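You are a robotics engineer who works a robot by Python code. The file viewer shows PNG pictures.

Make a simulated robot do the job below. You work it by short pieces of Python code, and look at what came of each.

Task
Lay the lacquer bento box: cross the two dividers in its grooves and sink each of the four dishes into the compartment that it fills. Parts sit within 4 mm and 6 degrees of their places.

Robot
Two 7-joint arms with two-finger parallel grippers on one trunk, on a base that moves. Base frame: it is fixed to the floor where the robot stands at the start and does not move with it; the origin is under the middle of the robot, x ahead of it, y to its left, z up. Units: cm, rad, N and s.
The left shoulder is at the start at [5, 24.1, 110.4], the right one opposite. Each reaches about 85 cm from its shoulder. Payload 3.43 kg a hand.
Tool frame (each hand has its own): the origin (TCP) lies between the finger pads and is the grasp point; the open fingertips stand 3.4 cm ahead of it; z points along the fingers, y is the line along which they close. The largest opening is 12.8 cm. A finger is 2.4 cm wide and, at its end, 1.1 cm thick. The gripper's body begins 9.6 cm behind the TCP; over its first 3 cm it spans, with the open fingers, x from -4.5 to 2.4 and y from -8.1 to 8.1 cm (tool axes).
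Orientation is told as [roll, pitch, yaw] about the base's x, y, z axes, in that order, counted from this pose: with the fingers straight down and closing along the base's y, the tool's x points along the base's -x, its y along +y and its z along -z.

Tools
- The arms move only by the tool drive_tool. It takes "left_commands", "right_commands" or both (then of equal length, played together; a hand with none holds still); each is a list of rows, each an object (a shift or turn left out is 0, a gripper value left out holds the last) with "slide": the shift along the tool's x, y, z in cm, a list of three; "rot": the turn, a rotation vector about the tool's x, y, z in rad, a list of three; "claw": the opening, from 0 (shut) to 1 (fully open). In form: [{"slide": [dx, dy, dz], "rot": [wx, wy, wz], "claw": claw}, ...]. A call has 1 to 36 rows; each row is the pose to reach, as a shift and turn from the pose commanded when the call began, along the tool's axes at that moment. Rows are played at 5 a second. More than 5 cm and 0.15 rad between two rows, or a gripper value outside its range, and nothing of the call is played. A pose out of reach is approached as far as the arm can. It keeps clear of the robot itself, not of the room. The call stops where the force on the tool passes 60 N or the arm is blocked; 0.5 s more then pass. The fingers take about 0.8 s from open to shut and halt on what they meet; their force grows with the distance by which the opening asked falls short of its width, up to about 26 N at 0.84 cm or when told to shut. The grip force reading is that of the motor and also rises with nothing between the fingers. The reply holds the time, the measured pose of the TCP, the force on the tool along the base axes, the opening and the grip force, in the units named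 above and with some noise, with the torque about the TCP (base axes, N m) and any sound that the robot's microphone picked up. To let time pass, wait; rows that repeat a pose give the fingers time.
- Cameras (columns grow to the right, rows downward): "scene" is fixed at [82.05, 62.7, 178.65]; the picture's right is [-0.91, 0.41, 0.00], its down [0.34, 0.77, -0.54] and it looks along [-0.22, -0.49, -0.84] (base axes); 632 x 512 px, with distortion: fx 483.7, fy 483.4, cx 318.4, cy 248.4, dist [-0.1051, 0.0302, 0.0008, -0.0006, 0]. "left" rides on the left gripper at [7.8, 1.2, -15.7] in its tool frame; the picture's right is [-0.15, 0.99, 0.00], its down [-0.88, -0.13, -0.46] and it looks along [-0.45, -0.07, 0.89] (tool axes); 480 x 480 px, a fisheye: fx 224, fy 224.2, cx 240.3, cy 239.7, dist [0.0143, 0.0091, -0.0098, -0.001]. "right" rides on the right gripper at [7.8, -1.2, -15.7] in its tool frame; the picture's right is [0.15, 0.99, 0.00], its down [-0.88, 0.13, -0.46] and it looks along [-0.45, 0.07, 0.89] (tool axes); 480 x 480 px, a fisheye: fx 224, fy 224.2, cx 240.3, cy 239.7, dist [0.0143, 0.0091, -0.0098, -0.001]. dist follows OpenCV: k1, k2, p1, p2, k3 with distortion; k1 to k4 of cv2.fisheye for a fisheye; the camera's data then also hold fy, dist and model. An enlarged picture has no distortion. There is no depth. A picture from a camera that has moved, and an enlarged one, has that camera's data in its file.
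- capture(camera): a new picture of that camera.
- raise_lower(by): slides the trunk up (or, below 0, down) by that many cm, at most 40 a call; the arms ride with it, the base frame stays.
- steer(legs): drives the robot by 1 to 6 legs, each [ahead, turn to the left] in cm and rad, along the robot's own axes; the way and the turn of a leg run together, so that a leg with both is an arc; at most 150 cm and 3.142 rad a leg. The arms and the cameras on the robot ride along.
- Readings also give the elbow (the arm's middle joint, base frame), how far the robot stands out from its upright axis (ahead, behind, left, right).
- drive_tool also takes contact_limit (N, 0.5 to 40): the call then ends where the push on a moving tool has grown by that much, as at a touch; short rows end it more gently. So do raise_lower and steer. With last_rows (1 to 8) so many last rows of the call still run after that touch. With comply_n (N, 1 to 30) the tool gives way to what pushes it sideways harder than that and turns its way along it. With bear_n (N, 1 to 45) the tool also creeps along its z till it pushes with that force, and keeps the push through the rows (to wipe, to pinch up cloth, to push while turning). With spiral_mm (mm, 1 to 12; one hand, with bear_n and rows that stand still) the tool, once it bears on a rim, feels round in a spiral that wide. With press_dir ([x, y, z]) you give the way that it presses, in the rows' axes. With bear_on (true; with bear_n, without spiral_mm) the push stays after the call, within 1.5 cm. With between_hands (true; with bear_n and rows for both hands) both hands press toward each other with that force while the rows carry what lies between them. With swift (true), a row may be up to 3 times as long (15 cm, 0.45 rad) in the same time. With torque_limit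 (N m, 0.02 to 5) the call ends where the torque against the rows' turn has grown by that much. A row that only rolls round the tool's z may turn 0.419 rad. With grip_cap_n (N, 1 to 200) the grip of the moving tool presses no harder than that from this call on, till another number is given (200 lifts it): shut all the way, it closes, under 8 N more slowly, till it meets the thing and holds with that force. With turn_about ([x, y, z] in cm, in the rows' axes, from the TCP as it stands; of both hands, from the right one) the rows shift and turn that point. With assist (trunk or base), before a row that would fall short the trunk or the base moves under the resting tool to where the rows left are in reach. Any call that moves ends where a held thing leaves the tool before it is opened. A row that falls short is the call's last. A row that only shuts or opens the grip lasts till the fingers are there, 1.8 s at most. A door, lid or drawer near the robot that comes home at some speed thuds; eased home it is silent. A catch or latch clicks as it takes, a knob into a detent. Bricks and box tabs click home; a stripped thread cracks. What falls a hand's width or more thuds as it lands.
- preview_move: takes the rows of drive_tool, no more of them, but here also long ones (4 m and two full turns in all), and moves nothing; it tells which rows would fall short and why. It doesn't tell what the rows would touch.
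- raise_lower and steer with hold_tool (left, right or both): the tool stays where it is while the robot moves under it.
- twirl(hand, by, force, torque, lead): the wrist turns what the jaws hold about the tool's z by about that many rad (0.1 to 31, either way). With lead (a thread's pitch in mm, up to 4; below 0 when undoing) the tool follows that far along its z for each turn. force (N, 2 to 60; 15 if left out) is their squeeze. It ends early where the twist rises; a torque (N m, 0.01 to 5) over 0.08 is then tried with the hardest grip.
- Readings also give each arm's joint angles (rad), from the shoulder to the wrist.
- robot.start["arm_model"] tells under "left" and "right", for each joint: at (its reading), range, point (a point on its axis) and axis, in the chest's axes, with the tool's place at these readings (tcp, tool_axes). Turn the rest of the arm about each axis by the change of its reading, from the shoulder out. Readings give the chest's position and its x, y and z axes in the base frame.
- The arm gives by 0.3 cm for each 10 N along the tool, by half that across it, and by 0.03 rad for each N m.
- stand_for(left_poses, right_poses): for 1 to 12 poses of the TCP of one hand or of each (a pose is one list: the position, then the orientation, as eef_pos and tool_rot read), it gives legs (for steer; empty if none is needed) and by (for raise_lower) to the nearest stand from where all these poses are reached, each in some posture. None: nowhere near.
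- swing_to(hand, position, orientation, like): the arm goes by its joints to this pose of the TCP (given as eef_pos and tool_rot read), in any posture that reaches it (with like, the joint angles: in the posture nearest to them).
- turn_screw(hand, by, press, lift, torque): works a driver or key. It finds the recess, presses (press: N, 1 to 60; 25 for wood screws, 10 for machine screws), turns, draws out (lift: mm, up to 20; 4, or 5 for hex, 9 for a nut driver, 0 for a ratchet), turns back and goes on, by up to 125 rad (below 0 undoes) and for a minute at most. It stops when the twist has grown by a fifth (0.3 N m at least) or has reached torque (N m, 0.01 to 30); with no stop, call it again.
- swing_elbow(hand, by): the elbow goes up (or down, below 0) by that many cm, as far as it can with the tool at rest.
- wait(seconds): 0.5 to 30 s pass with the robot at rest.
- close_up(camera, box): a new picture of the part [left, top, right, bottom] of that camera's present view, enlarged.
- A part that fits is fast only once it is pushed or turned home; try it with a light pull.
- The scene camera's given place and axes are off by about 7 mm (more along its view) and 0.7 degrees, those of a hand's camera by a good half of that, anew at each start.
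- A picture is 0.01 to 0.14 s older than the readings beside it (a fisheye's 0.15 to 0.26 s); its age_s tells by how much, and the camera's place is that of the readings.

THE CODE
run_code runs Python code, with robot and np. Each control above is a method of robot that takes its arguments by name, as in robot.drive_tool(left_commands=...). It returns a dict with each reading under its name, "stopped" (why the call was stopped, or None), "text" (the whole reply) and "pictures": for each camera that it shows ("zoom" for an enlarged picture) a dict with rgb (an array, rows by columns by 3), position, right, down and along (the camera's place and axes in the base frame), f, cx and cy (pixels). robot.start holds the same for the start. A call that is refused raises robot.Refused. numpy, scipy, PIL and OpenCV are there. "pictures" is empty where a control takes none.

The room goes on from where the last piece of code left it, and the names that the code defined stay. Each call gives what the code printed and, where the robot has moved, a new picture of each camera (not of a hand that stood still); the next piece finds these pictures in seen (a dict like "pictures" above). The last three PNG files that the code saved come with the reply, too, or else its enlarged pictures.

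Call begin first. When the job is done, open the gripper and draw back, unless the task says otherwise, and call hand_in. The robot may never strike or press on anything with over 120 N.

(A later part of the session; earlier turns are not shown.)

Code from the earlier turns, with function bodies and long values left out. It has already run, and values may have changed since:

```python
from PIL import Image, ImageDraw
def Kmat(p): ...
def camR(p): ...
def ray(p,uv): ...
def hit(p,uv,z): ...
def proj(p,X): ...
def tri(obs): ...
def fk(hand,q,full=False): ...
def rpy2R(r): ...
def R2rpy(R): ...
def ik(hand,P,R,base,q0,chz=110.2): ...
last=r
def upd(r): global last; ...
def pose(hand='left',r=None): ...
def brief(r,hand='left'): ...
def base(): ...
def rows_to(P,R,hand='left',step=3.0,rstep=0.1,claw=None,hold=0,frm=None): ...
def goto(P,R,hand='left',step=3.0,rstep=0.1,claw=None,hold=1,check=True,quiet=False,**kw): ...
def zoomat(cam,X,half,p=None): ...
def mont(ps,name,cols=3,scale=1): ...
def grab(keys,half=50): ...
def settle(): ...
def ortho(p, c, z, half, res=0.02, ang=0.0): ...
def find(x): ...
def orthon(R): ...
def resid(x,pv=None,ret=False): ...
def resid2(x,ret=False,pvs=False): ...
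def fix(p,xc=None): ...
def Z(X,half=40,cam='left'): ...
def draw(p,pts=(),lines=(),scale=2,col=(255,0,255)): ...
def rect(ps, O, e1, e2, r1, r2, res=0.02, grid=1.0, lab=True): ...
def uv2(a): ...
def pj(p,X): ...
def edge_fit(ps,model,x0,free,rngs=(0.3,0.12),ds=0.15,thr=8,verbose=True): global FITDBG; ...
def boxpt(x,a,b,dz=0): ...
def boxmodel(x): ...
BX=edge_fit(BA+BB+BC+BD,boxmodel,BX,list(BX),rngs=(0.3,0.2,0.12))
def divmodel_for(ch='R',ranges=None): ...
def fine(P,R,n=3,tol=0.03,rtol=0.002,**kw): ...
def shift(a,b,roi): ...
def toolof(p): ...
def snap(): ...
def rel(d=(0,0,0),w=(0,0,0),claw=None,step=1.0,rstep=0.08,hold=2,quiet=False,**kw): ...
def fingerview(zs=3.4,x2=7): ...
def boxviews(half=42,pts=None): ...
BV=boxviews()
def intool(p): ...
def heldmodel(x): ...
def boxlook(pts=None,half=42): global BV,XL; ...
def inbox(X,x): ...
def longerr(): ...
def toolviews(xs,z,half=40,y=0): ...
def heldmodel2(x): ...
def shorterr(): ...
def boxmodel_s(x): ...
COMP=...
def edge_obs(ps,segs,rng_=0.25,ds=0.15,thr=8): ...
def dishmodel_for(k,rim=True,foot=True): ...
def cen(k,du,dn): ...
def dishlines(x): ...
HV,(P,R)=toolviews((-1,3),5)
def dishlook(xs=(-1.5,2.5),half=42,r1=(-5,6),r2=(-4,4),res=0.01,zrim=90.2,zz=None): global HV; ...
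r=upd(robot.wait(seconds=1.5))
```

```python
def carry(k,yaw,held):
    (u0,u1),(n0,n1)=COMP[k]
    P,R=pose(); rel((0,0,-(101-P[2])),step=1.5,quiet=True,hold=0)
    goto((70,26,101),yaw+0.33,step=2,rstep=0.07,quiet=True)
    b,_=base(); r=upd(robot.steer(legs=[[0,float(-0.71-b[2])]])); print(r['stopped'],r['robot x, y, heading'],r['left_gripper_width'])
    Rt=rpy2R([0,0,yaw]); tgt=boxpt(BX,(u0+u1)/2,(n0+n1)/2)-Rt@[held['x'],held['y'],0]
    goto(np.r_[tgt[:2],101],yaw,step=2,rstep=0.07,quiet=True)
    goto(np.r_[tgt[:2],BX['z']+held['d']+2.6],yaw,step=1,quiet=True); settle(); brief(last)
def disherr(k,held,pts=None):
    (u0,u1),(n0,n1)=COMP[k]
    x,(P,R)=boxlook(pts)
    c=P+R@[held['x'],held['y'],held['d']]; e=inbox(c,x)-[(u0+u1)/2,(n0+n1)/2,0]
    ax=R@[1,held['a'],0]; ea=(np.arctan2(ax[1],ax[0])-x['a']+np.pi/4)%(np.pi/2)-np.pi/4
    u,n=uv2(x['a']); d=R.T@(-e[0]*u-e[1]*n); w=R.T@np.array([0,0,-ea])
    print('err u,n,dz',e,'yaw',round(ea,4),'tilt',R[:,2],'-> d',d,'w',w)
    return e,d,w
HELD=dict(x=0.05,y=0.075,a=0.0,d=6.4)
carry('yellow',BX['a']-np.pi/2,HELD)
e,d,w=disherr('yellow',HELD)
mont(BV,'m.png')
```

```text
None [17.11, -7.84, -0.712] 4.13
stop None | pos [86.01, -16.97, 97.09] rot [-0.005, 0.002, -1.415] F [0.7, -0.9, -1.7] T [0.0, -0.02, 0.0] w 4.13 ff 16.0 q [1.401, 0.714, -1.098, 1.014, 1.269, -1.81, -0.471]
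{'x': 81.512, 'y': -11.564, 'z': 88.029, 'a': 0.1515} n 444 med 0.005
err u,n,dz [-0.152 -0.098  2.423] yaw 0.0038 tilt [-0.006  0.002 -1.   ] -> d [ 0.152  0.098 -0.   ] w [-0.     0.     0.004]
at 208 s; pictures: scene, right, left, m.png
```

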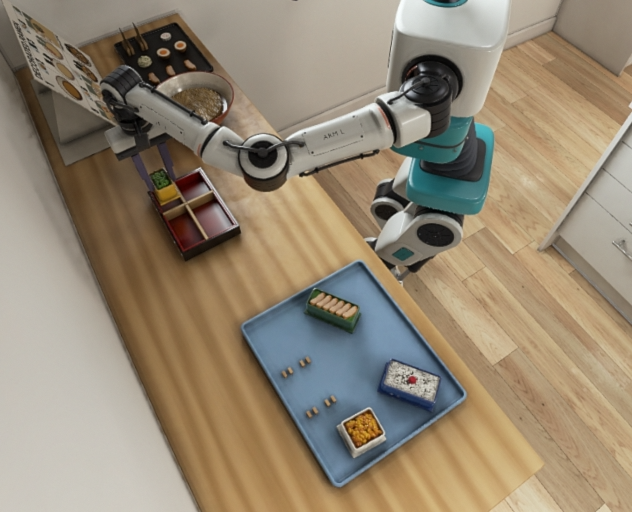

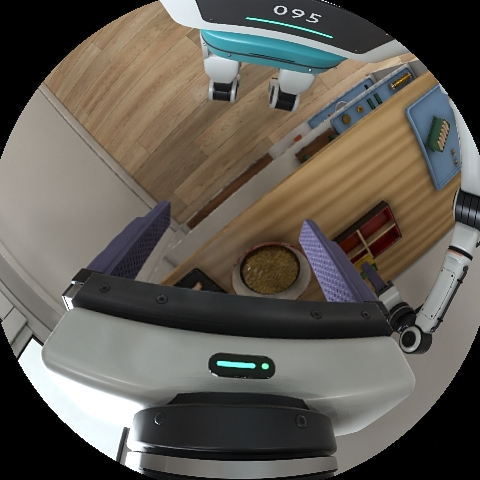

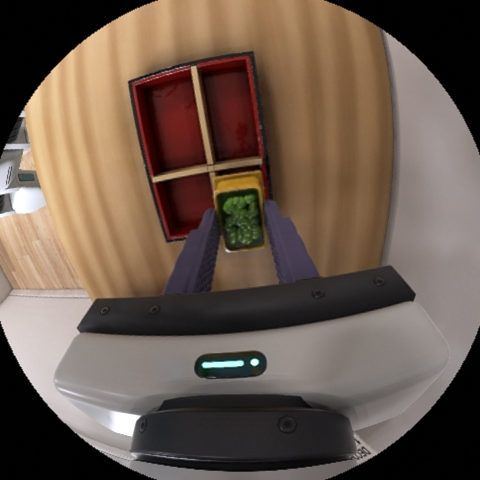

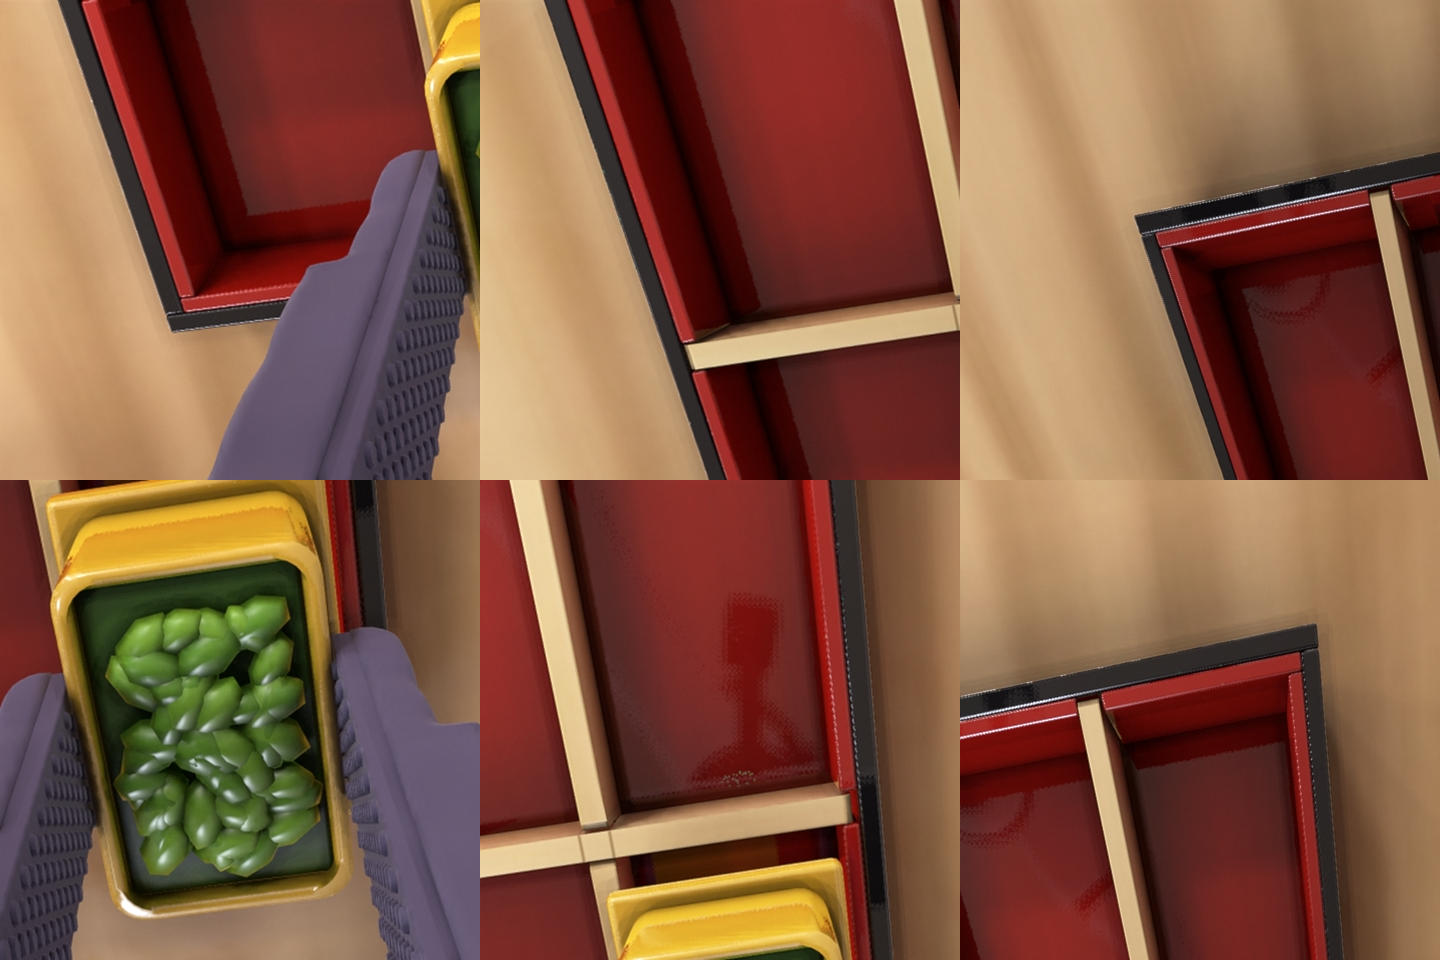

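```python
def gapview(k,name='m.png'):
    (u0,u1),(n0,n1)=COMP[k]; x=XL; u,n=uv2(x['a'])
    p=snap();P,R=toolof(p)
    V=[fix(zoomat('left',P+R@[xx,0,5],42,p)) for xx in (-2,4)]
    Image.fromarray(rect(V,boxpt(x,0,0),u,n,(u0-1.5,u1+1.5),(n0-1.5,n1+1.5),0.012,grid=1)).save(name)
rel(d+[0,0,e[2]-0.4],w,step=0.5,contact_limit=4); settle()
e,d,w=disherr('yellow',HELD); gapview('yellow')
```

```text
stop None | pos [86.05, -16.61, 95.0] rot [-0.005, 0.002, -1.415] F [-0.4, -0.4, -1.4] T [-0.02, 0.01, 0.03] w 4.13 ff 15.8 q [1.363, 0.724, -1.098, 1.023, 1.262, -1.773, -0.471]
{'x': 81.497, 'y': -11.561, 'z': 88.101, 'a': 0.153} n 409 med 0.006
err u,n,dz [ 0.082 -0.002  0.423] yaw 0.0043 tilt [-0.007  0.001 -1.   ] -> d [-0.082  0.001 -0.   ] w [-0.     0.     0.004]
at 210 s; pictures: scene, left, m.png
```

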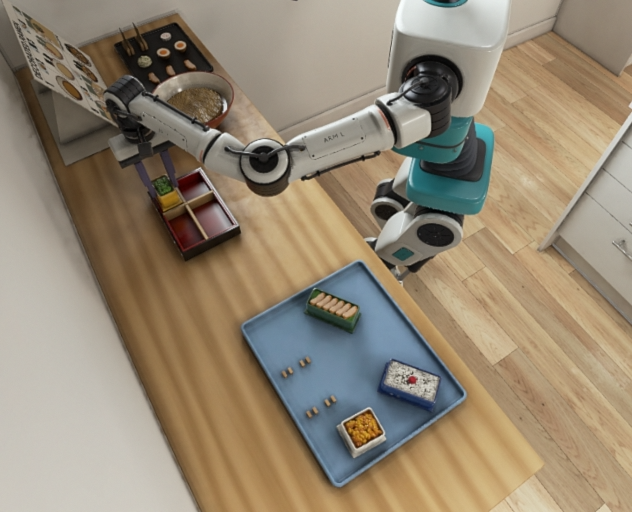

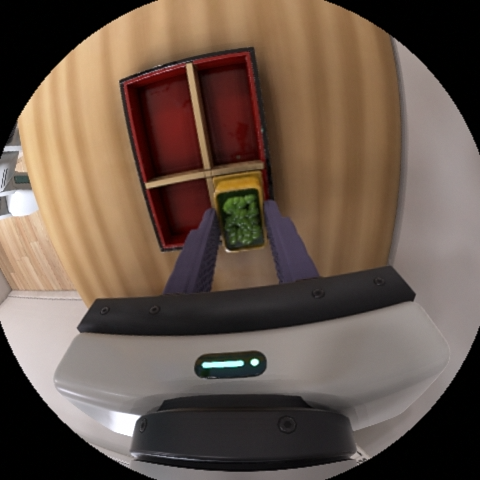

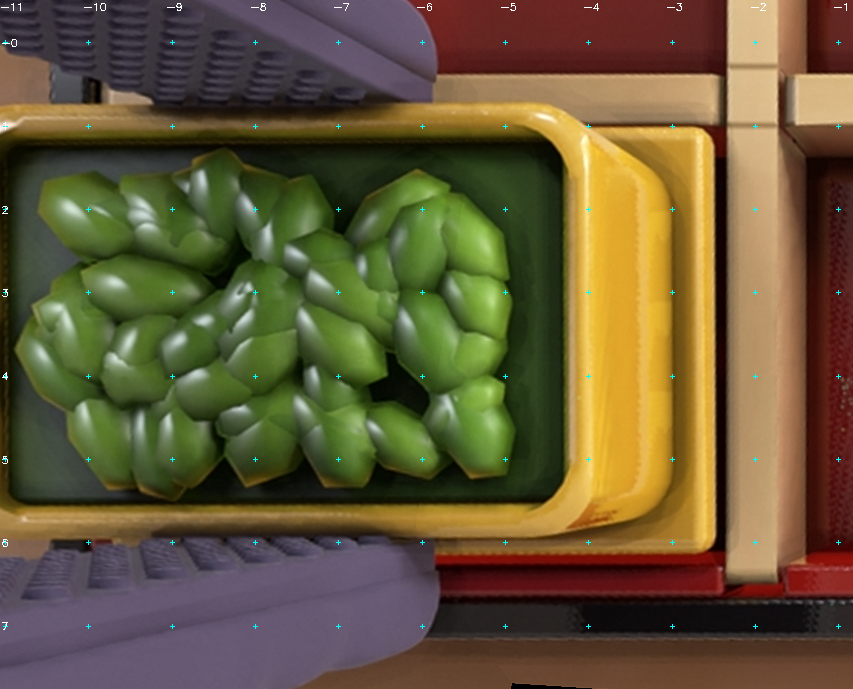

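```python
def sink(d,depth,limit=4,step=0.15):
    zs=np.arange(0.1,depth+1e-6,step)
    rows=[dict(slide=[float(d[0]),float(d[1]),float(z)]) for z in zs]
    r=upd(robot.drive_tool(left_commands=rows,contact_limit=limit)); brief(r)
    r=upd(robot.wait(seconds=1)); print(r.get('left_mean force'),r['left_ft_torque'],r['left_eef_pos'])
sink([-0.07,0],1.5)
e,d,w=disherr('yellow',HELD); gapview('yellow')
```

```text
stop None | pos [85.91, -16.86, 93.55] rot [-0.005, 0.002, -1.415] F [-0.1, 0.4, -0.9] T [0.01, -0.04, -0.01] w 4.13 ff 15.5 q [1.333, 0.724, -1.098, 1.028, 1.255, -1.747, -0.469]
[-0.16, 0.03, -1.5] [-0.04, 0.02, -0.01] [85.91, -16.84, 93.56]
{'x': 81.537, 'y': -11.501, 'z': 88.255, 'a': 0.1526} n 391 med 0.005
err u,n,dz [ 0.018 -0.088 -1.069] yaw 0.0038 tilt [-0.007  0.003 -1.   ] -> d [-0.018  0.088 -0.001] w [-0.     0.     0.004]
at 213 s; pictures: scene, left, m.png
```

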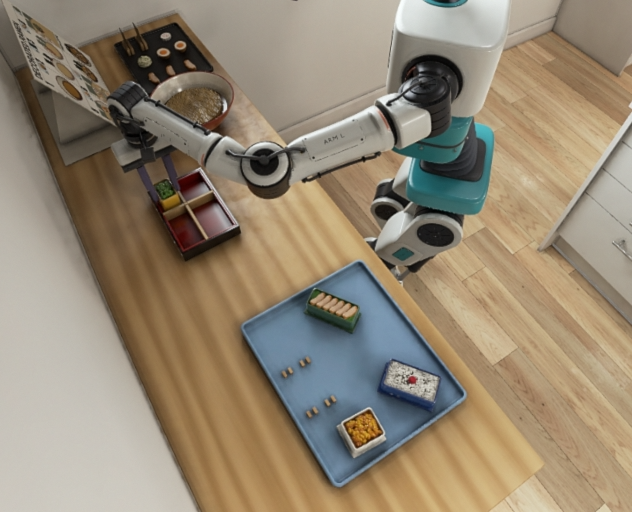

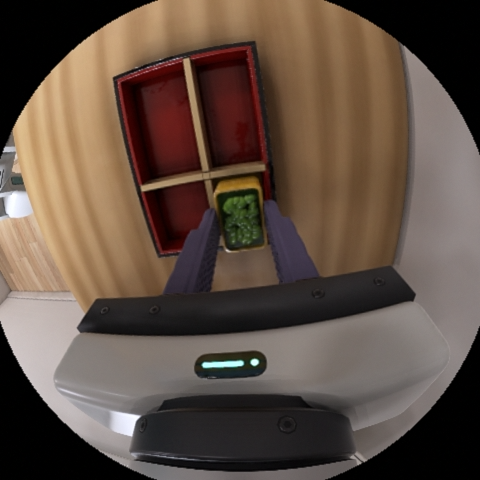

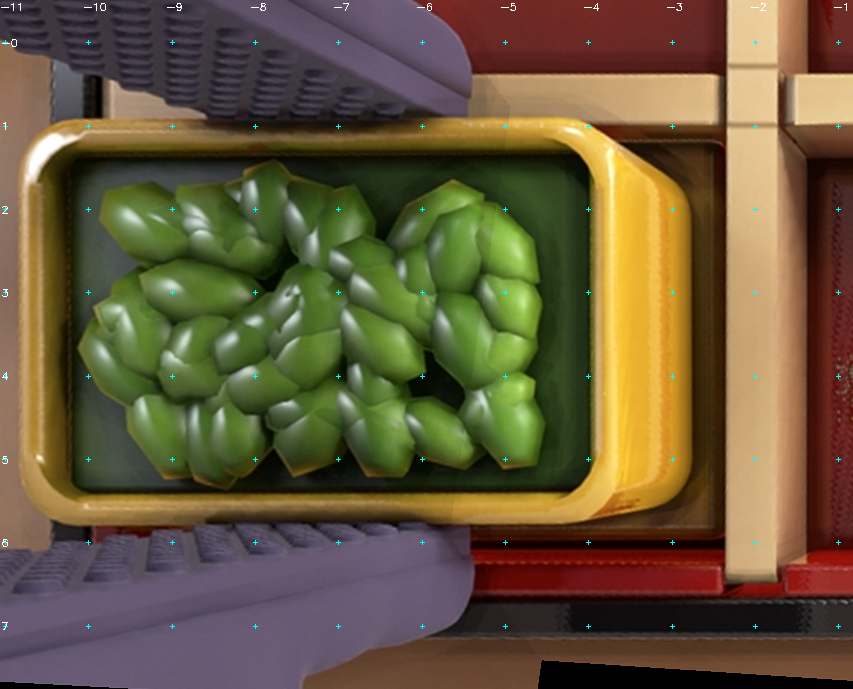

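```python
sink([0,0.07],1.8,step=0.12)
e,d,w=disherr('yellow',HELD); gapview('yellow')
```

```text
stop stopped in row 15 (left hand): the force on the tool changed by as much as was asked; the commanded pose now lies on the row's line, as far along as the tool got | pos [86.05, -16.84, 92.32] rot [-0.005, 0.001, -1.415] F [-0.1, -0.6, 0.5] T [-0.04, 0.0, 0.03] w 4.13 ff 15.5 q [1.328, 0.726, -1.131, 1.019, 1.274, -1.71, -0.471]
[-0.21, 0.03, 0.15] [0.0, -0.03, -0.05] [86.11, -16.66, 92.4]
{'x': 81.497, 'y': -11.501, 'z': 88.134, 'a': 0.1532} n 388 med 0.004
err u,n,dz [ 0.006  0.032 -2.324] yaw 0.002 tilt [-0.003  0.003 -1.   ] -> d [-0.006 -0.032  0.   ] w [-0.     0.     0.002]
at 218 s; pictures: scene, left, m.png
```

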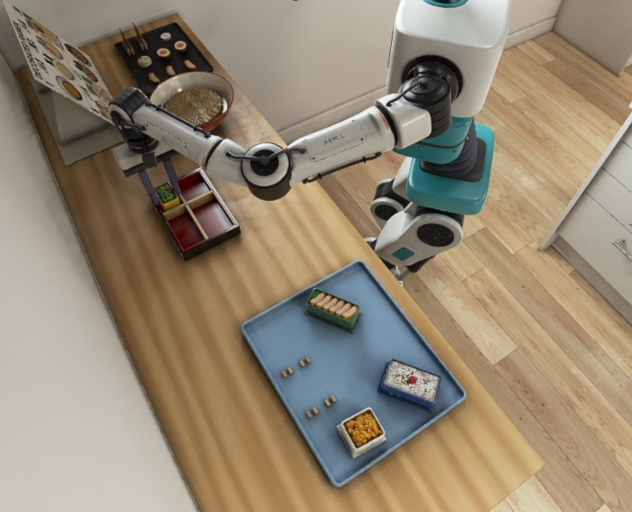

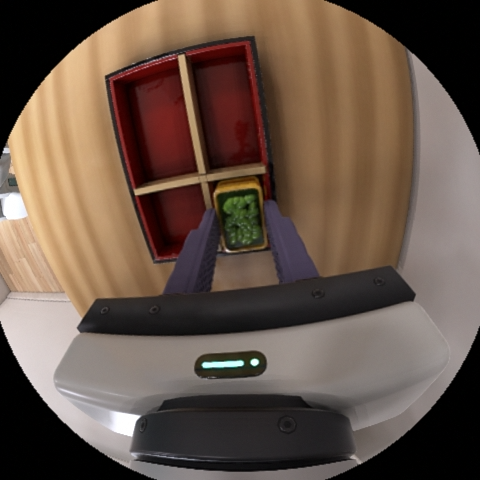

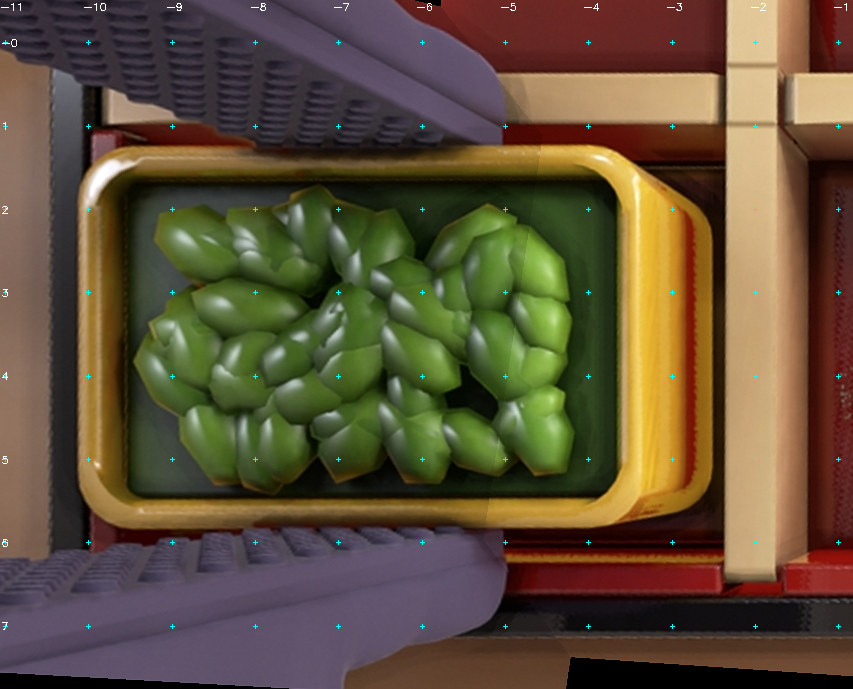

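```python
def release(wd):
    rel(claw=wd/12.8,hold=4)
    rel((0,0,-3),step=0.5,contact_limit=4,hold=0)
    P,R=pose(); rel((0,0,-(101-P[2])),step=1.5,quiet=True,hold=0)
def totray(c,yaw,wd):
    goto((76,6,101),yaw-0.33,quiet=True)
    b,_=base(); r=upd(robot.steer(legs=[[0,float(-0.38-b[2])]])); print(r['stopped'],r['robot x, y, heading'])
    goto((c[0],c[1],101),yaw,claw=wd/12.8,quiet=True,hold=3)
    goto((c[0],c[1],96.0),yaw,step=1.2,quiet=True); settle(); brief(last)
release(5.5)
z=Z(boxpt(BX,-3,-2),45,'scene')
totray((67.27,48.5),-1.508,8.0)
zz=dishlook(zrim=90.05,r2=(-4.5,4.5),half=46)
mont([z],'n.png',cols=1)
```

```text
stop None | pos [86.11, -16.66, 92.4] rot [-0.005, 0.001, -1.415] F [0.4, -0.5, 0.0] T [0.04, 0.0, -0.01] w 5.53 ff 0.0 q [1.328, 0.728, -1.131, 1.019, 1.274, -1.71, -0.473]
stop None | pos [86.15, -16.73, 95.4] rot [-0.005, 0.001, -1.415] F [0.0, -0.6, 0.5] T [-0.01, 0.01, 0.01] w 5.53 ff 0.1 q [1.379, 0.724, -1.117, 1.016, 1.276, -1.77, -0.476]
None [16.58, -7.7, -0.379]
stop None | pos [67.22, 48.44, 96.34] rot [0.002, 0.002, -1.51] F [-0.3, 0.3, 0.1] T [0.01, 0.0, 0.0] w 8.03 ff 0.2 q [1.093, 1.812, -1.176, 1.285, 1.696, -1.531, -1.635]
rim depth 6.162400068265484 tilt [ 0.001  0.001 -1.   ]
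at 231 s; pictures: scene, right, left, m.png, n.png
```

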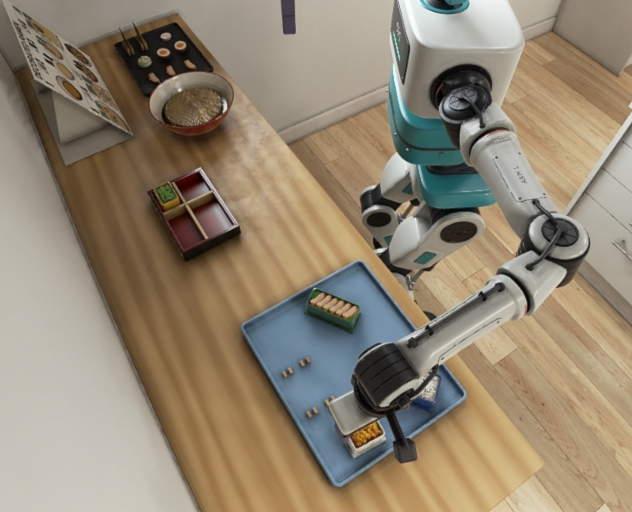

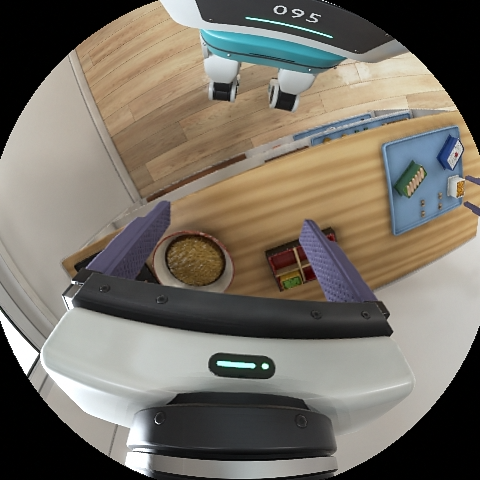

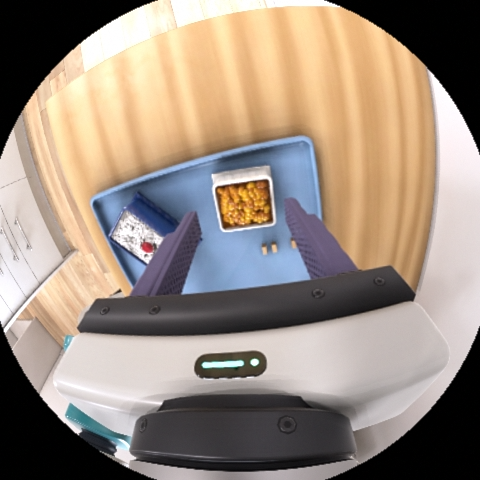

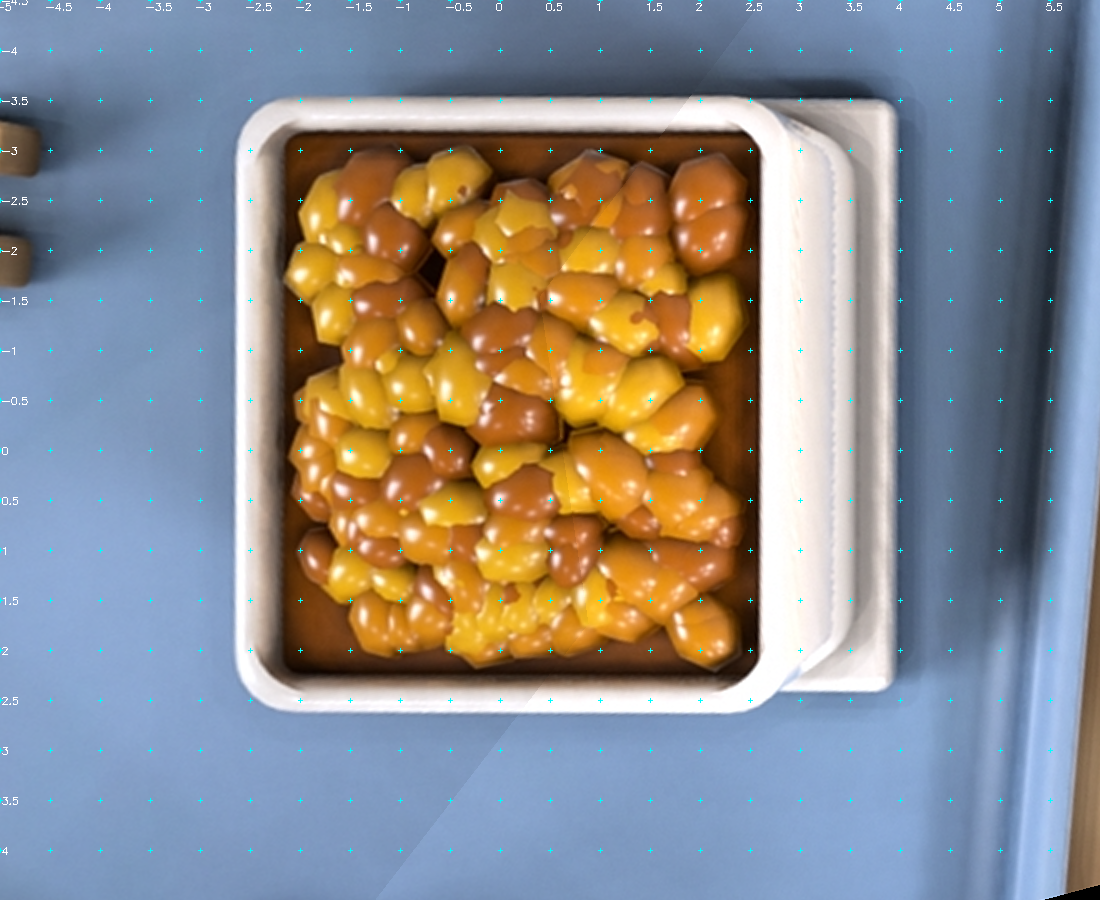

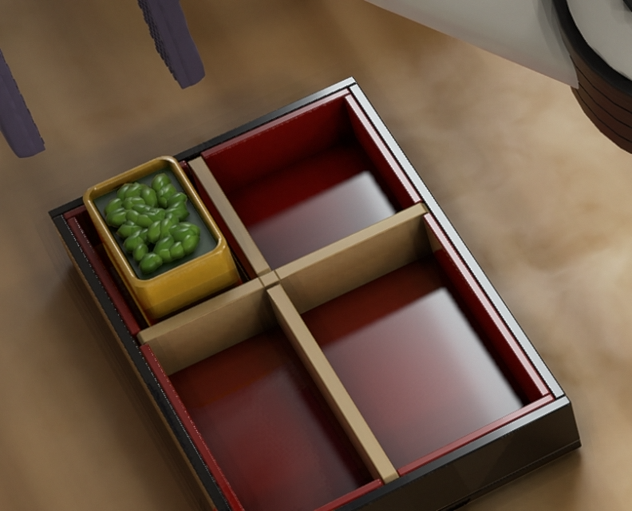

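```python
rel((0.13,0.4,0),(0,0,-0.002),quiet=True)
rel((0,0,3.96),step=0.55,contact_limit=4); settle()
zz=dishlook(zz=2.2,r2=(-4.5,4.5),half=50)
```

```text
stop None | pos [67.64, 48.63, 92.33] rot [-0.001, -0.005, -1.503] F [0.3, 0.2, -0.3] T [0.0, -0.01, 0.01] w 8.03 ff 0.1 q [1.058, 1.78, -1.269, 1.255, 1.738, -1.414, -1.646]
rim depth 2.2 tilt [-0.001 -0.006 -1.   ]
at 234 s; pictures: scene, left, m.png
```

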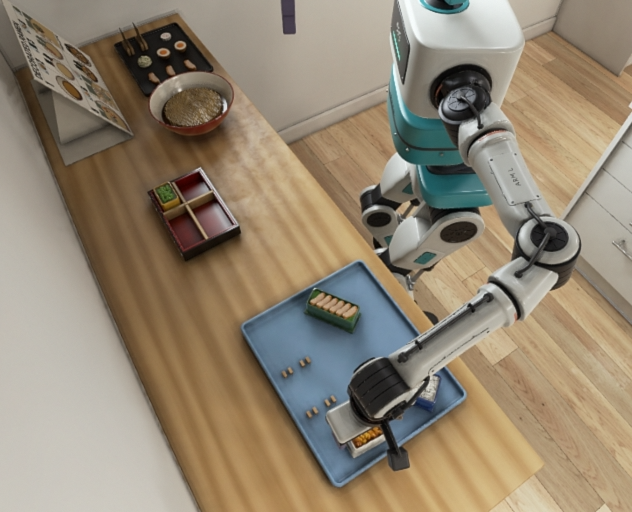

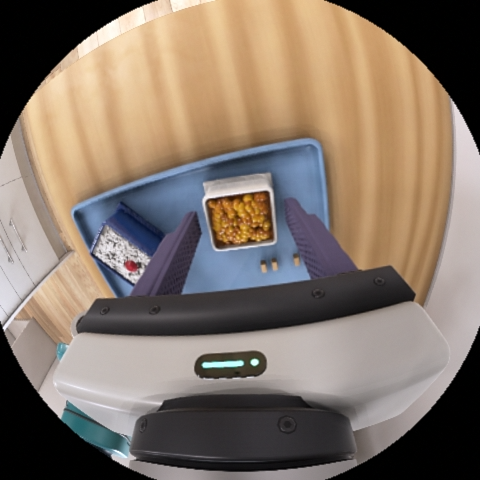

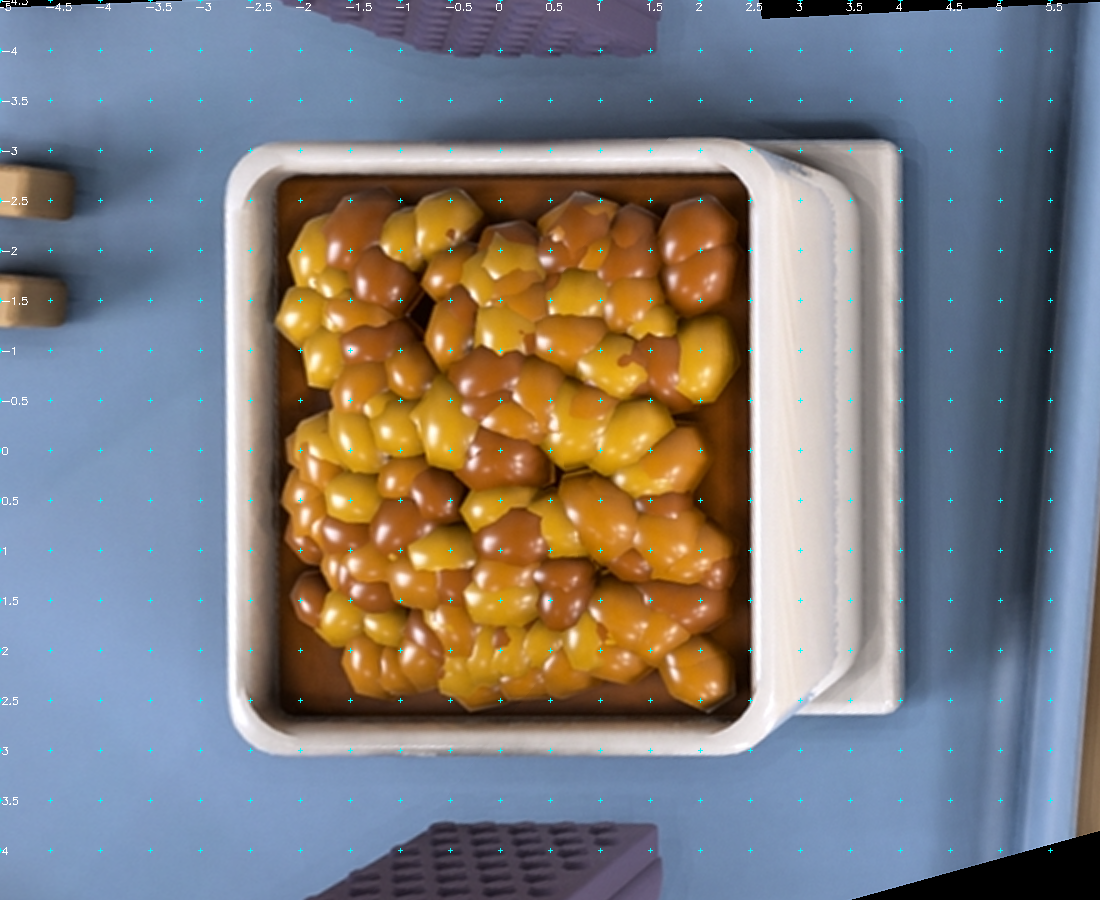

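```python
def grip(wd):
    rel(claw=wd/12.8,hold=2,quiet=True,grip_cap_n=18)
    rel(claw=0,hold=6)
    rel((0,0,-2),step=0.4,contact_limit=10)
    r=upd(robot.wait(seconds=1.5)); brief(r); print(r.get('left_mean force'))
grip(6.55)
zz=dishlook(zz=2.2,r2=(-4.5,4.5),half=50)
```

```text
stop None | pos [67.65, 48.65, 92.36] rot [0.001, -0.005, -1.503] F [-0.2, -0.9, 0.5] T [0.0, 0.02, 0.0] w 6.12 ff 16.2 q [1.058, 1.782, -1.269, 1.255, 1.738, -1.414, -1.646]
stop None | pos [67.62, 48.7, 94.17] rot [0.001, -0.005, -1.503] F [0.5, -0.4, -2.7] T [0.03, 0.0, -0.01] w 6.12 ff 15.8 q [1.138, 1.787, -1.264, 1.26, 1.698, -1.489, -1.641]
stop None | pos [67.6, 48.68, 94.18] rot [0.001, -0.005, -1.503] F [0.8, 0.4, -2.2] T [-0.02, 0.0, -0.02] w 6.12 ff 16.1 q [1.136, 1.787, -1.262, 1.26, 1.698, -1.489, -1.641]
[-0.11, -0.14, -1.95]
rim depth 2.2 tilt [-0.001 -0.006 -1.   ]
at 241 s; pictures: scene, left, m.png
```

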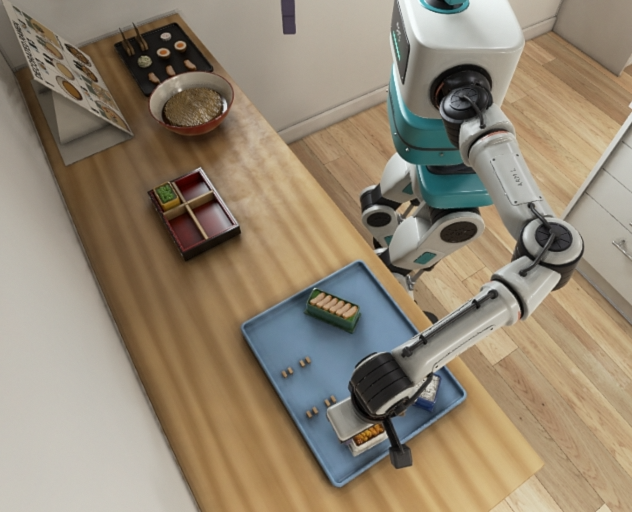

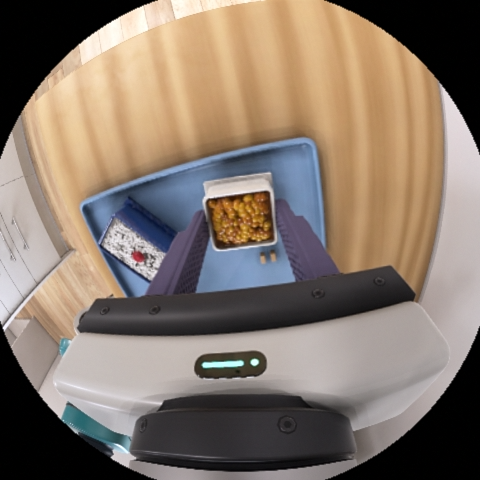

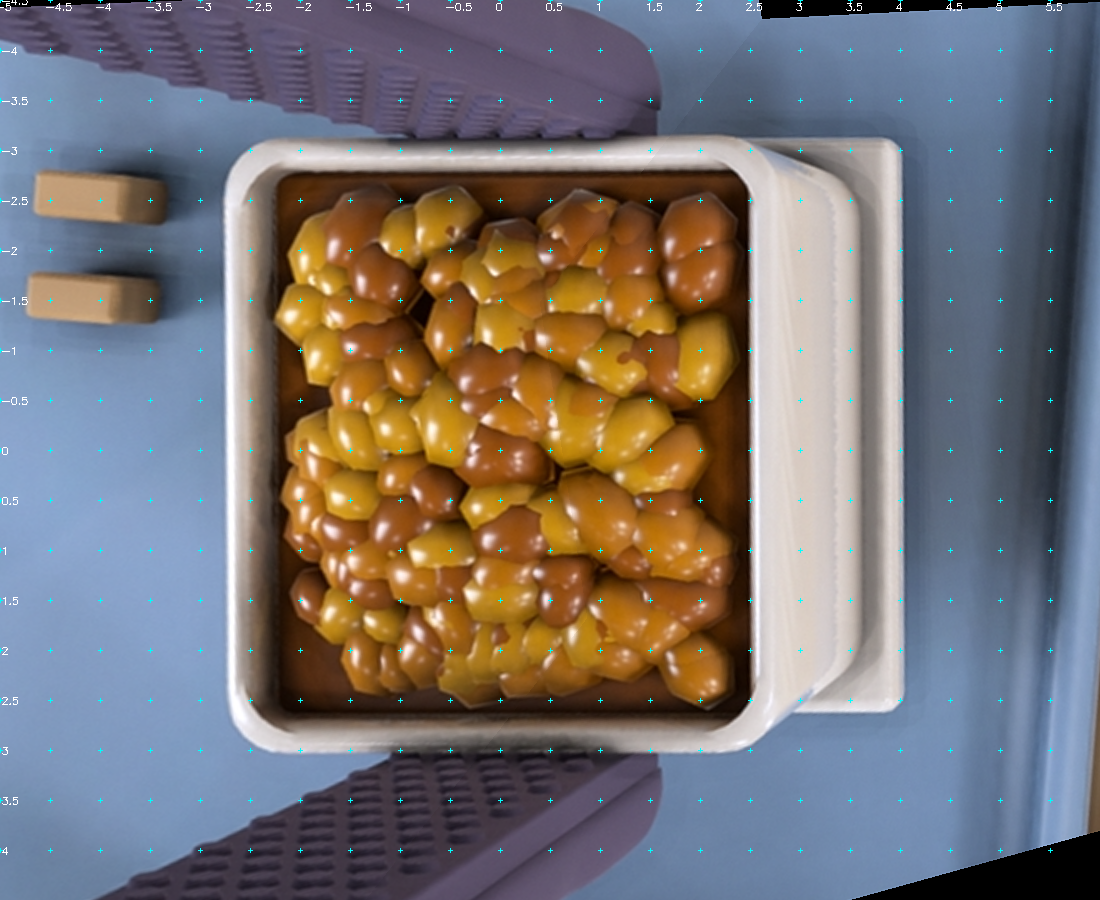

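```python
HELD=dict(x=0.045,y=0.065,a=0.004,d=6.45)
carry('white',BX['a'],HELD)
e,d,w=disherr('white',HELD)
rel(d+[0,0,e[2]-0.4],w,step=0.5,contact_limit=4); settle()
e,d,w=disherr('white',HELD); gapview('white')
```

```text
None [16.87, -7.85, -0.712] 6.12
stop None | pos [79.33, -17.8, 97.17] rot [0.0, 0.001, 0.157] F [0.7, 0.2, -1.7] T [-0.03, 0.0, -0.01] w 6.12 ff 15.7 q [1.412, 0.831, -1.203, 1.375, 1.412, -1.794, 1.377]
{'x': 81.496, 'y': -11.499, 'z': 88.243, 'a': 0.1521} n 368 med 0.003
err u,n,dz [-0.097 -0.318  2.445] yaw 0.0015 tilt [ 0.001 -0.001 -1.   ] -> d [-0.318  0.095  0.   ] w [0.    0.    0.002]
stop None | pos [79.79, -17.71, 94.85] rot [0.0, 0.001, 0.157] F [-0.2, -0.5, -2.3] T [-0.01, 0.0, 0.0] w 6.12 ff 15.6 q [1.372, 0.834, -1.208, 1.367, 1.393, -1.751, 1.363]
{'x': 81.588, 'y': -11.457, 'z': 88.189, 'a': 0.1507} n 352 med 0.003
err u,n,dz [-0.041  0.067  0.271] yaw 0.0018 tilt [ 0.001 -0.001 -1.   ] -> d [ 0.067  0.042 -0.   ] w [0.    0.    0.002]
at 257 s; pictures: scene, right, left, m.png
```

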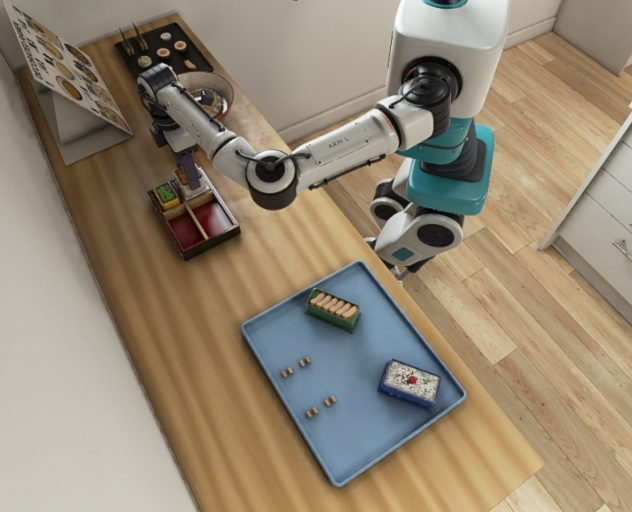

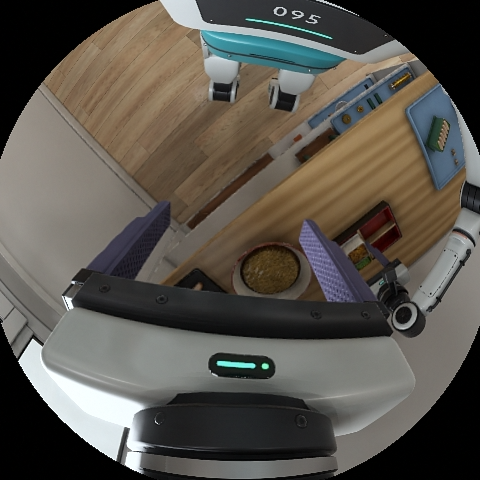

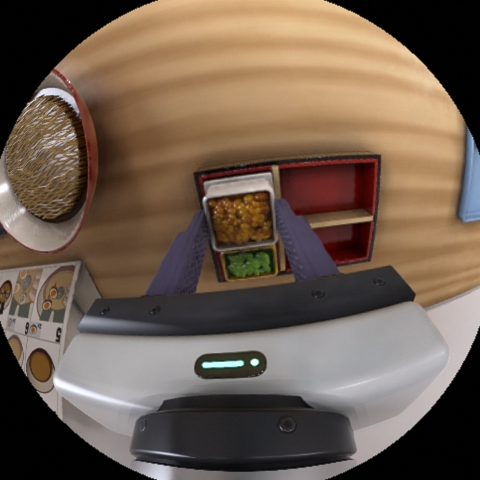

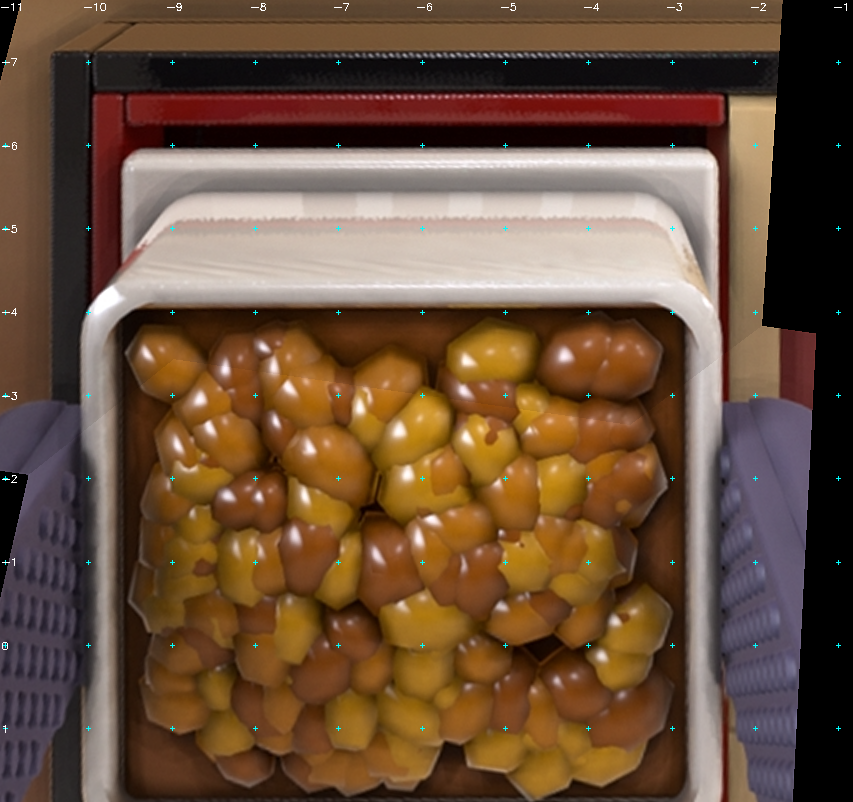

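```python
sink([0.06,0.05],1.4)
e,d,w=disherr('white',HELD); gapview('white')
```

```text
stop None | pos [79.63, -17.59, 93.76] rot [0.0, 0.001, 0.157] F [-1.3, -0.5, -1.8] T [-0.02, 0.02, 0.02] w 6.12 ff 16.5 q [1.347, 0.838, -1.21, 1.375, 1.384, -1.73, 1.365]
[0.02, 0.05, -1.74] [-0.04, -0.02, 0.01] [79.63, -17.61, 93.71]
{'x': 81.66, 'y': -11.582, 'z': 88.176, 'a': 0.1499} n 371 med 0.003
err u,n,dz [ 0.014 -0.061 -0.952] yaw 0.0021 tilt [ 0.     0.001 -1.   ] -> d [-0.06  -0.015  0.   ] w [ 0.    -0.     0.002]
at 260 s; pictures: scene, left, m.png
```

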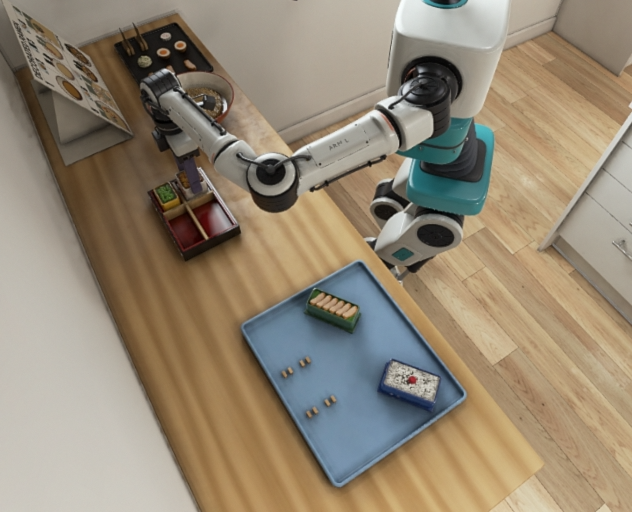

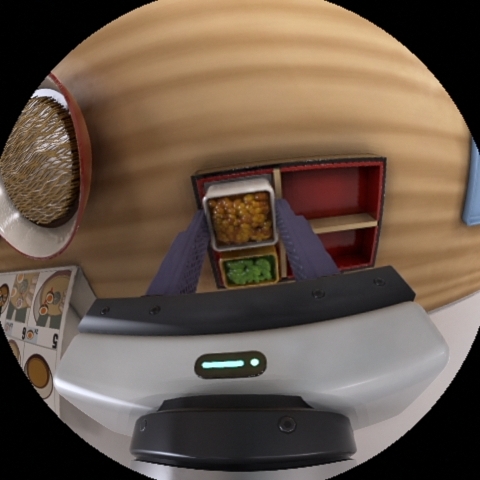

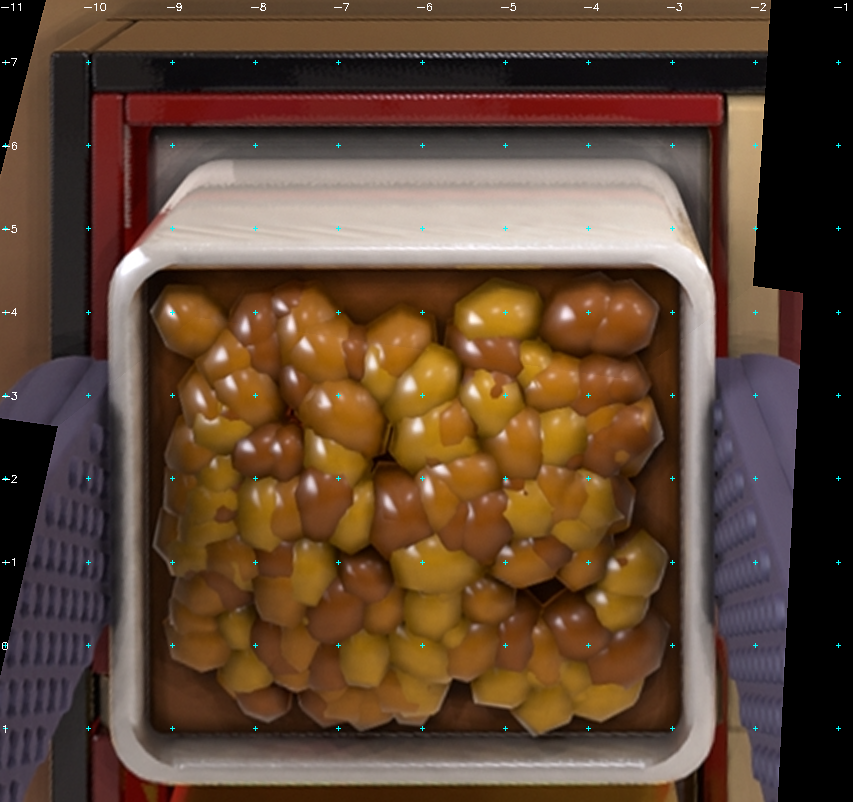

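```python
sink([-0.04,0],2.0,step=0.12)
e,d,w=disherr('white',HELD); gapview('white')
```

```text
stop stopped in row 15 (left hand): the force on the tool changed by as much as was asked; the commanded pose now lies on the row's line, as far along as the tool got | pos [79.67, -17.69, 92.23] rot [0.0, 0.001, 0.157] F [0.1, -1.2, -1.5] T [-0.02, -0.03, 0.0] w 6.12 ff 15.7 q [1.321, 0.838, -1.225, 1.368, 1.374, -1.689, 1.36]
[0.03, 0.24, -1.53] [-0.04, 0.02, 0.03] [79.68, -17.71, 92.24]
{'x': 81.536, 'y': -11.482, 'z': 88.24, 'a': 0.1504} n 332 med 0.002
err u,n,dz [-0.023  0.032 -2.364] yaw 0.0019 tilt [ 0.001 -0.    -1.   ] -> d [ 0.032  0.023 -0.   ] w [0.    0.    0.002]
at 265 s; pictures: scene, left, m.png
```

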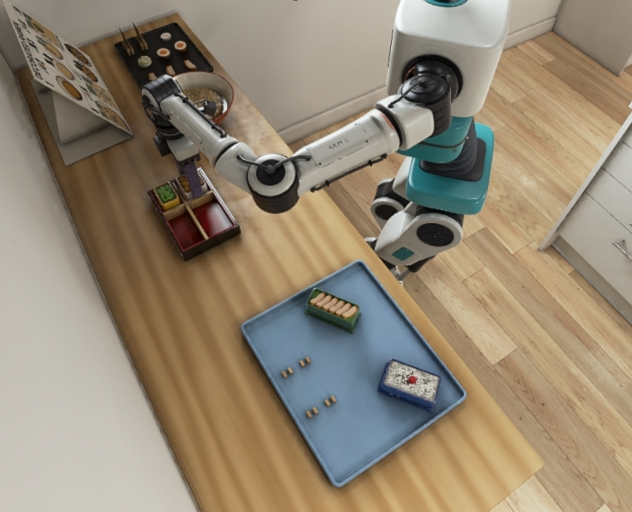

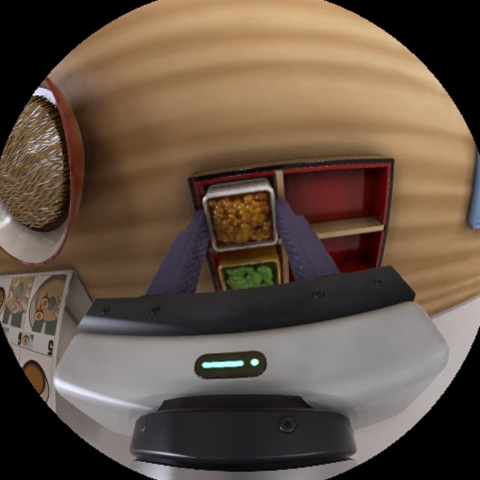

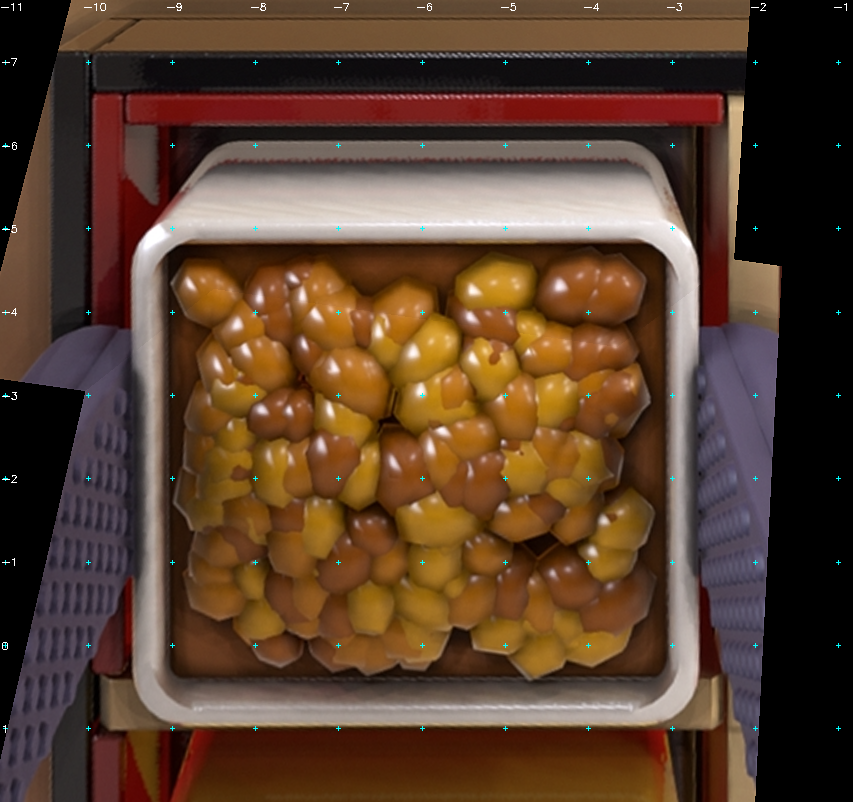

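```python
rel((0,0,0.06),hold=3)
release(7.5)
z=Z(boxpt(BX,-3,-2),45,'scene')
totray((62.3,24.85),-0.836,6.2)
zz=dishlook(xs=(-3.5,0.5,4.5),zrim=90.05,r1=(-6.5,7.5),r2=(-3.5,3.5))
mont([z],'n.png',cols=1)
```

```text
stop None | pos [79.68, -17.72, 92.22] rot [0.0, 0.0, 0.157] F [0.1, 0.0, -1.1] T [0.03, -0.05, 0.03] w 6.12 ff 15.4 q [1.321, 0.836, -1.225, 1.368, 1.374, -1.689, 1.361]
stop None | pos [79.65, -17.78, 92.23] rot [0.0, 0.0, 0.157] F [0.8, 0.3, -0.4] T [-0.03, 0.01, 0.03] w 7.54 ff 0.0 q [1.319, 0.836, -1.225, 1.368, 1.372, -1.688, 1.361]
stop None | pos [79.71, -17.8, 95.28] rot [0.0, 0.0, 0.157] F [-0.3, -0.3, -0.2] T [-0.02, 0.01, -0.02] w 7.54 ff 0.0 q [1.368, 0.831, -1.203, 1.368, 1.389, -1.754, 1.365]
None [17.01, -7.58, -0.378]
stop None | pos [62.42, 24.76, 96.02] rot [-0.001, 0.004, -0.836] F [0.6, -0.2, -0.6] T [0.01, 0.02, -0.03] w 6.23 ff 0.1 q [1.253, 1.777, -1.229, 2.087, 1.642, -1.571, -0.131]
rim depth 5.911259024365677 tilt [-0.005  0.004 -1.   ]
at 279 s; pictures: scene, right, left, m.png, n.png
```

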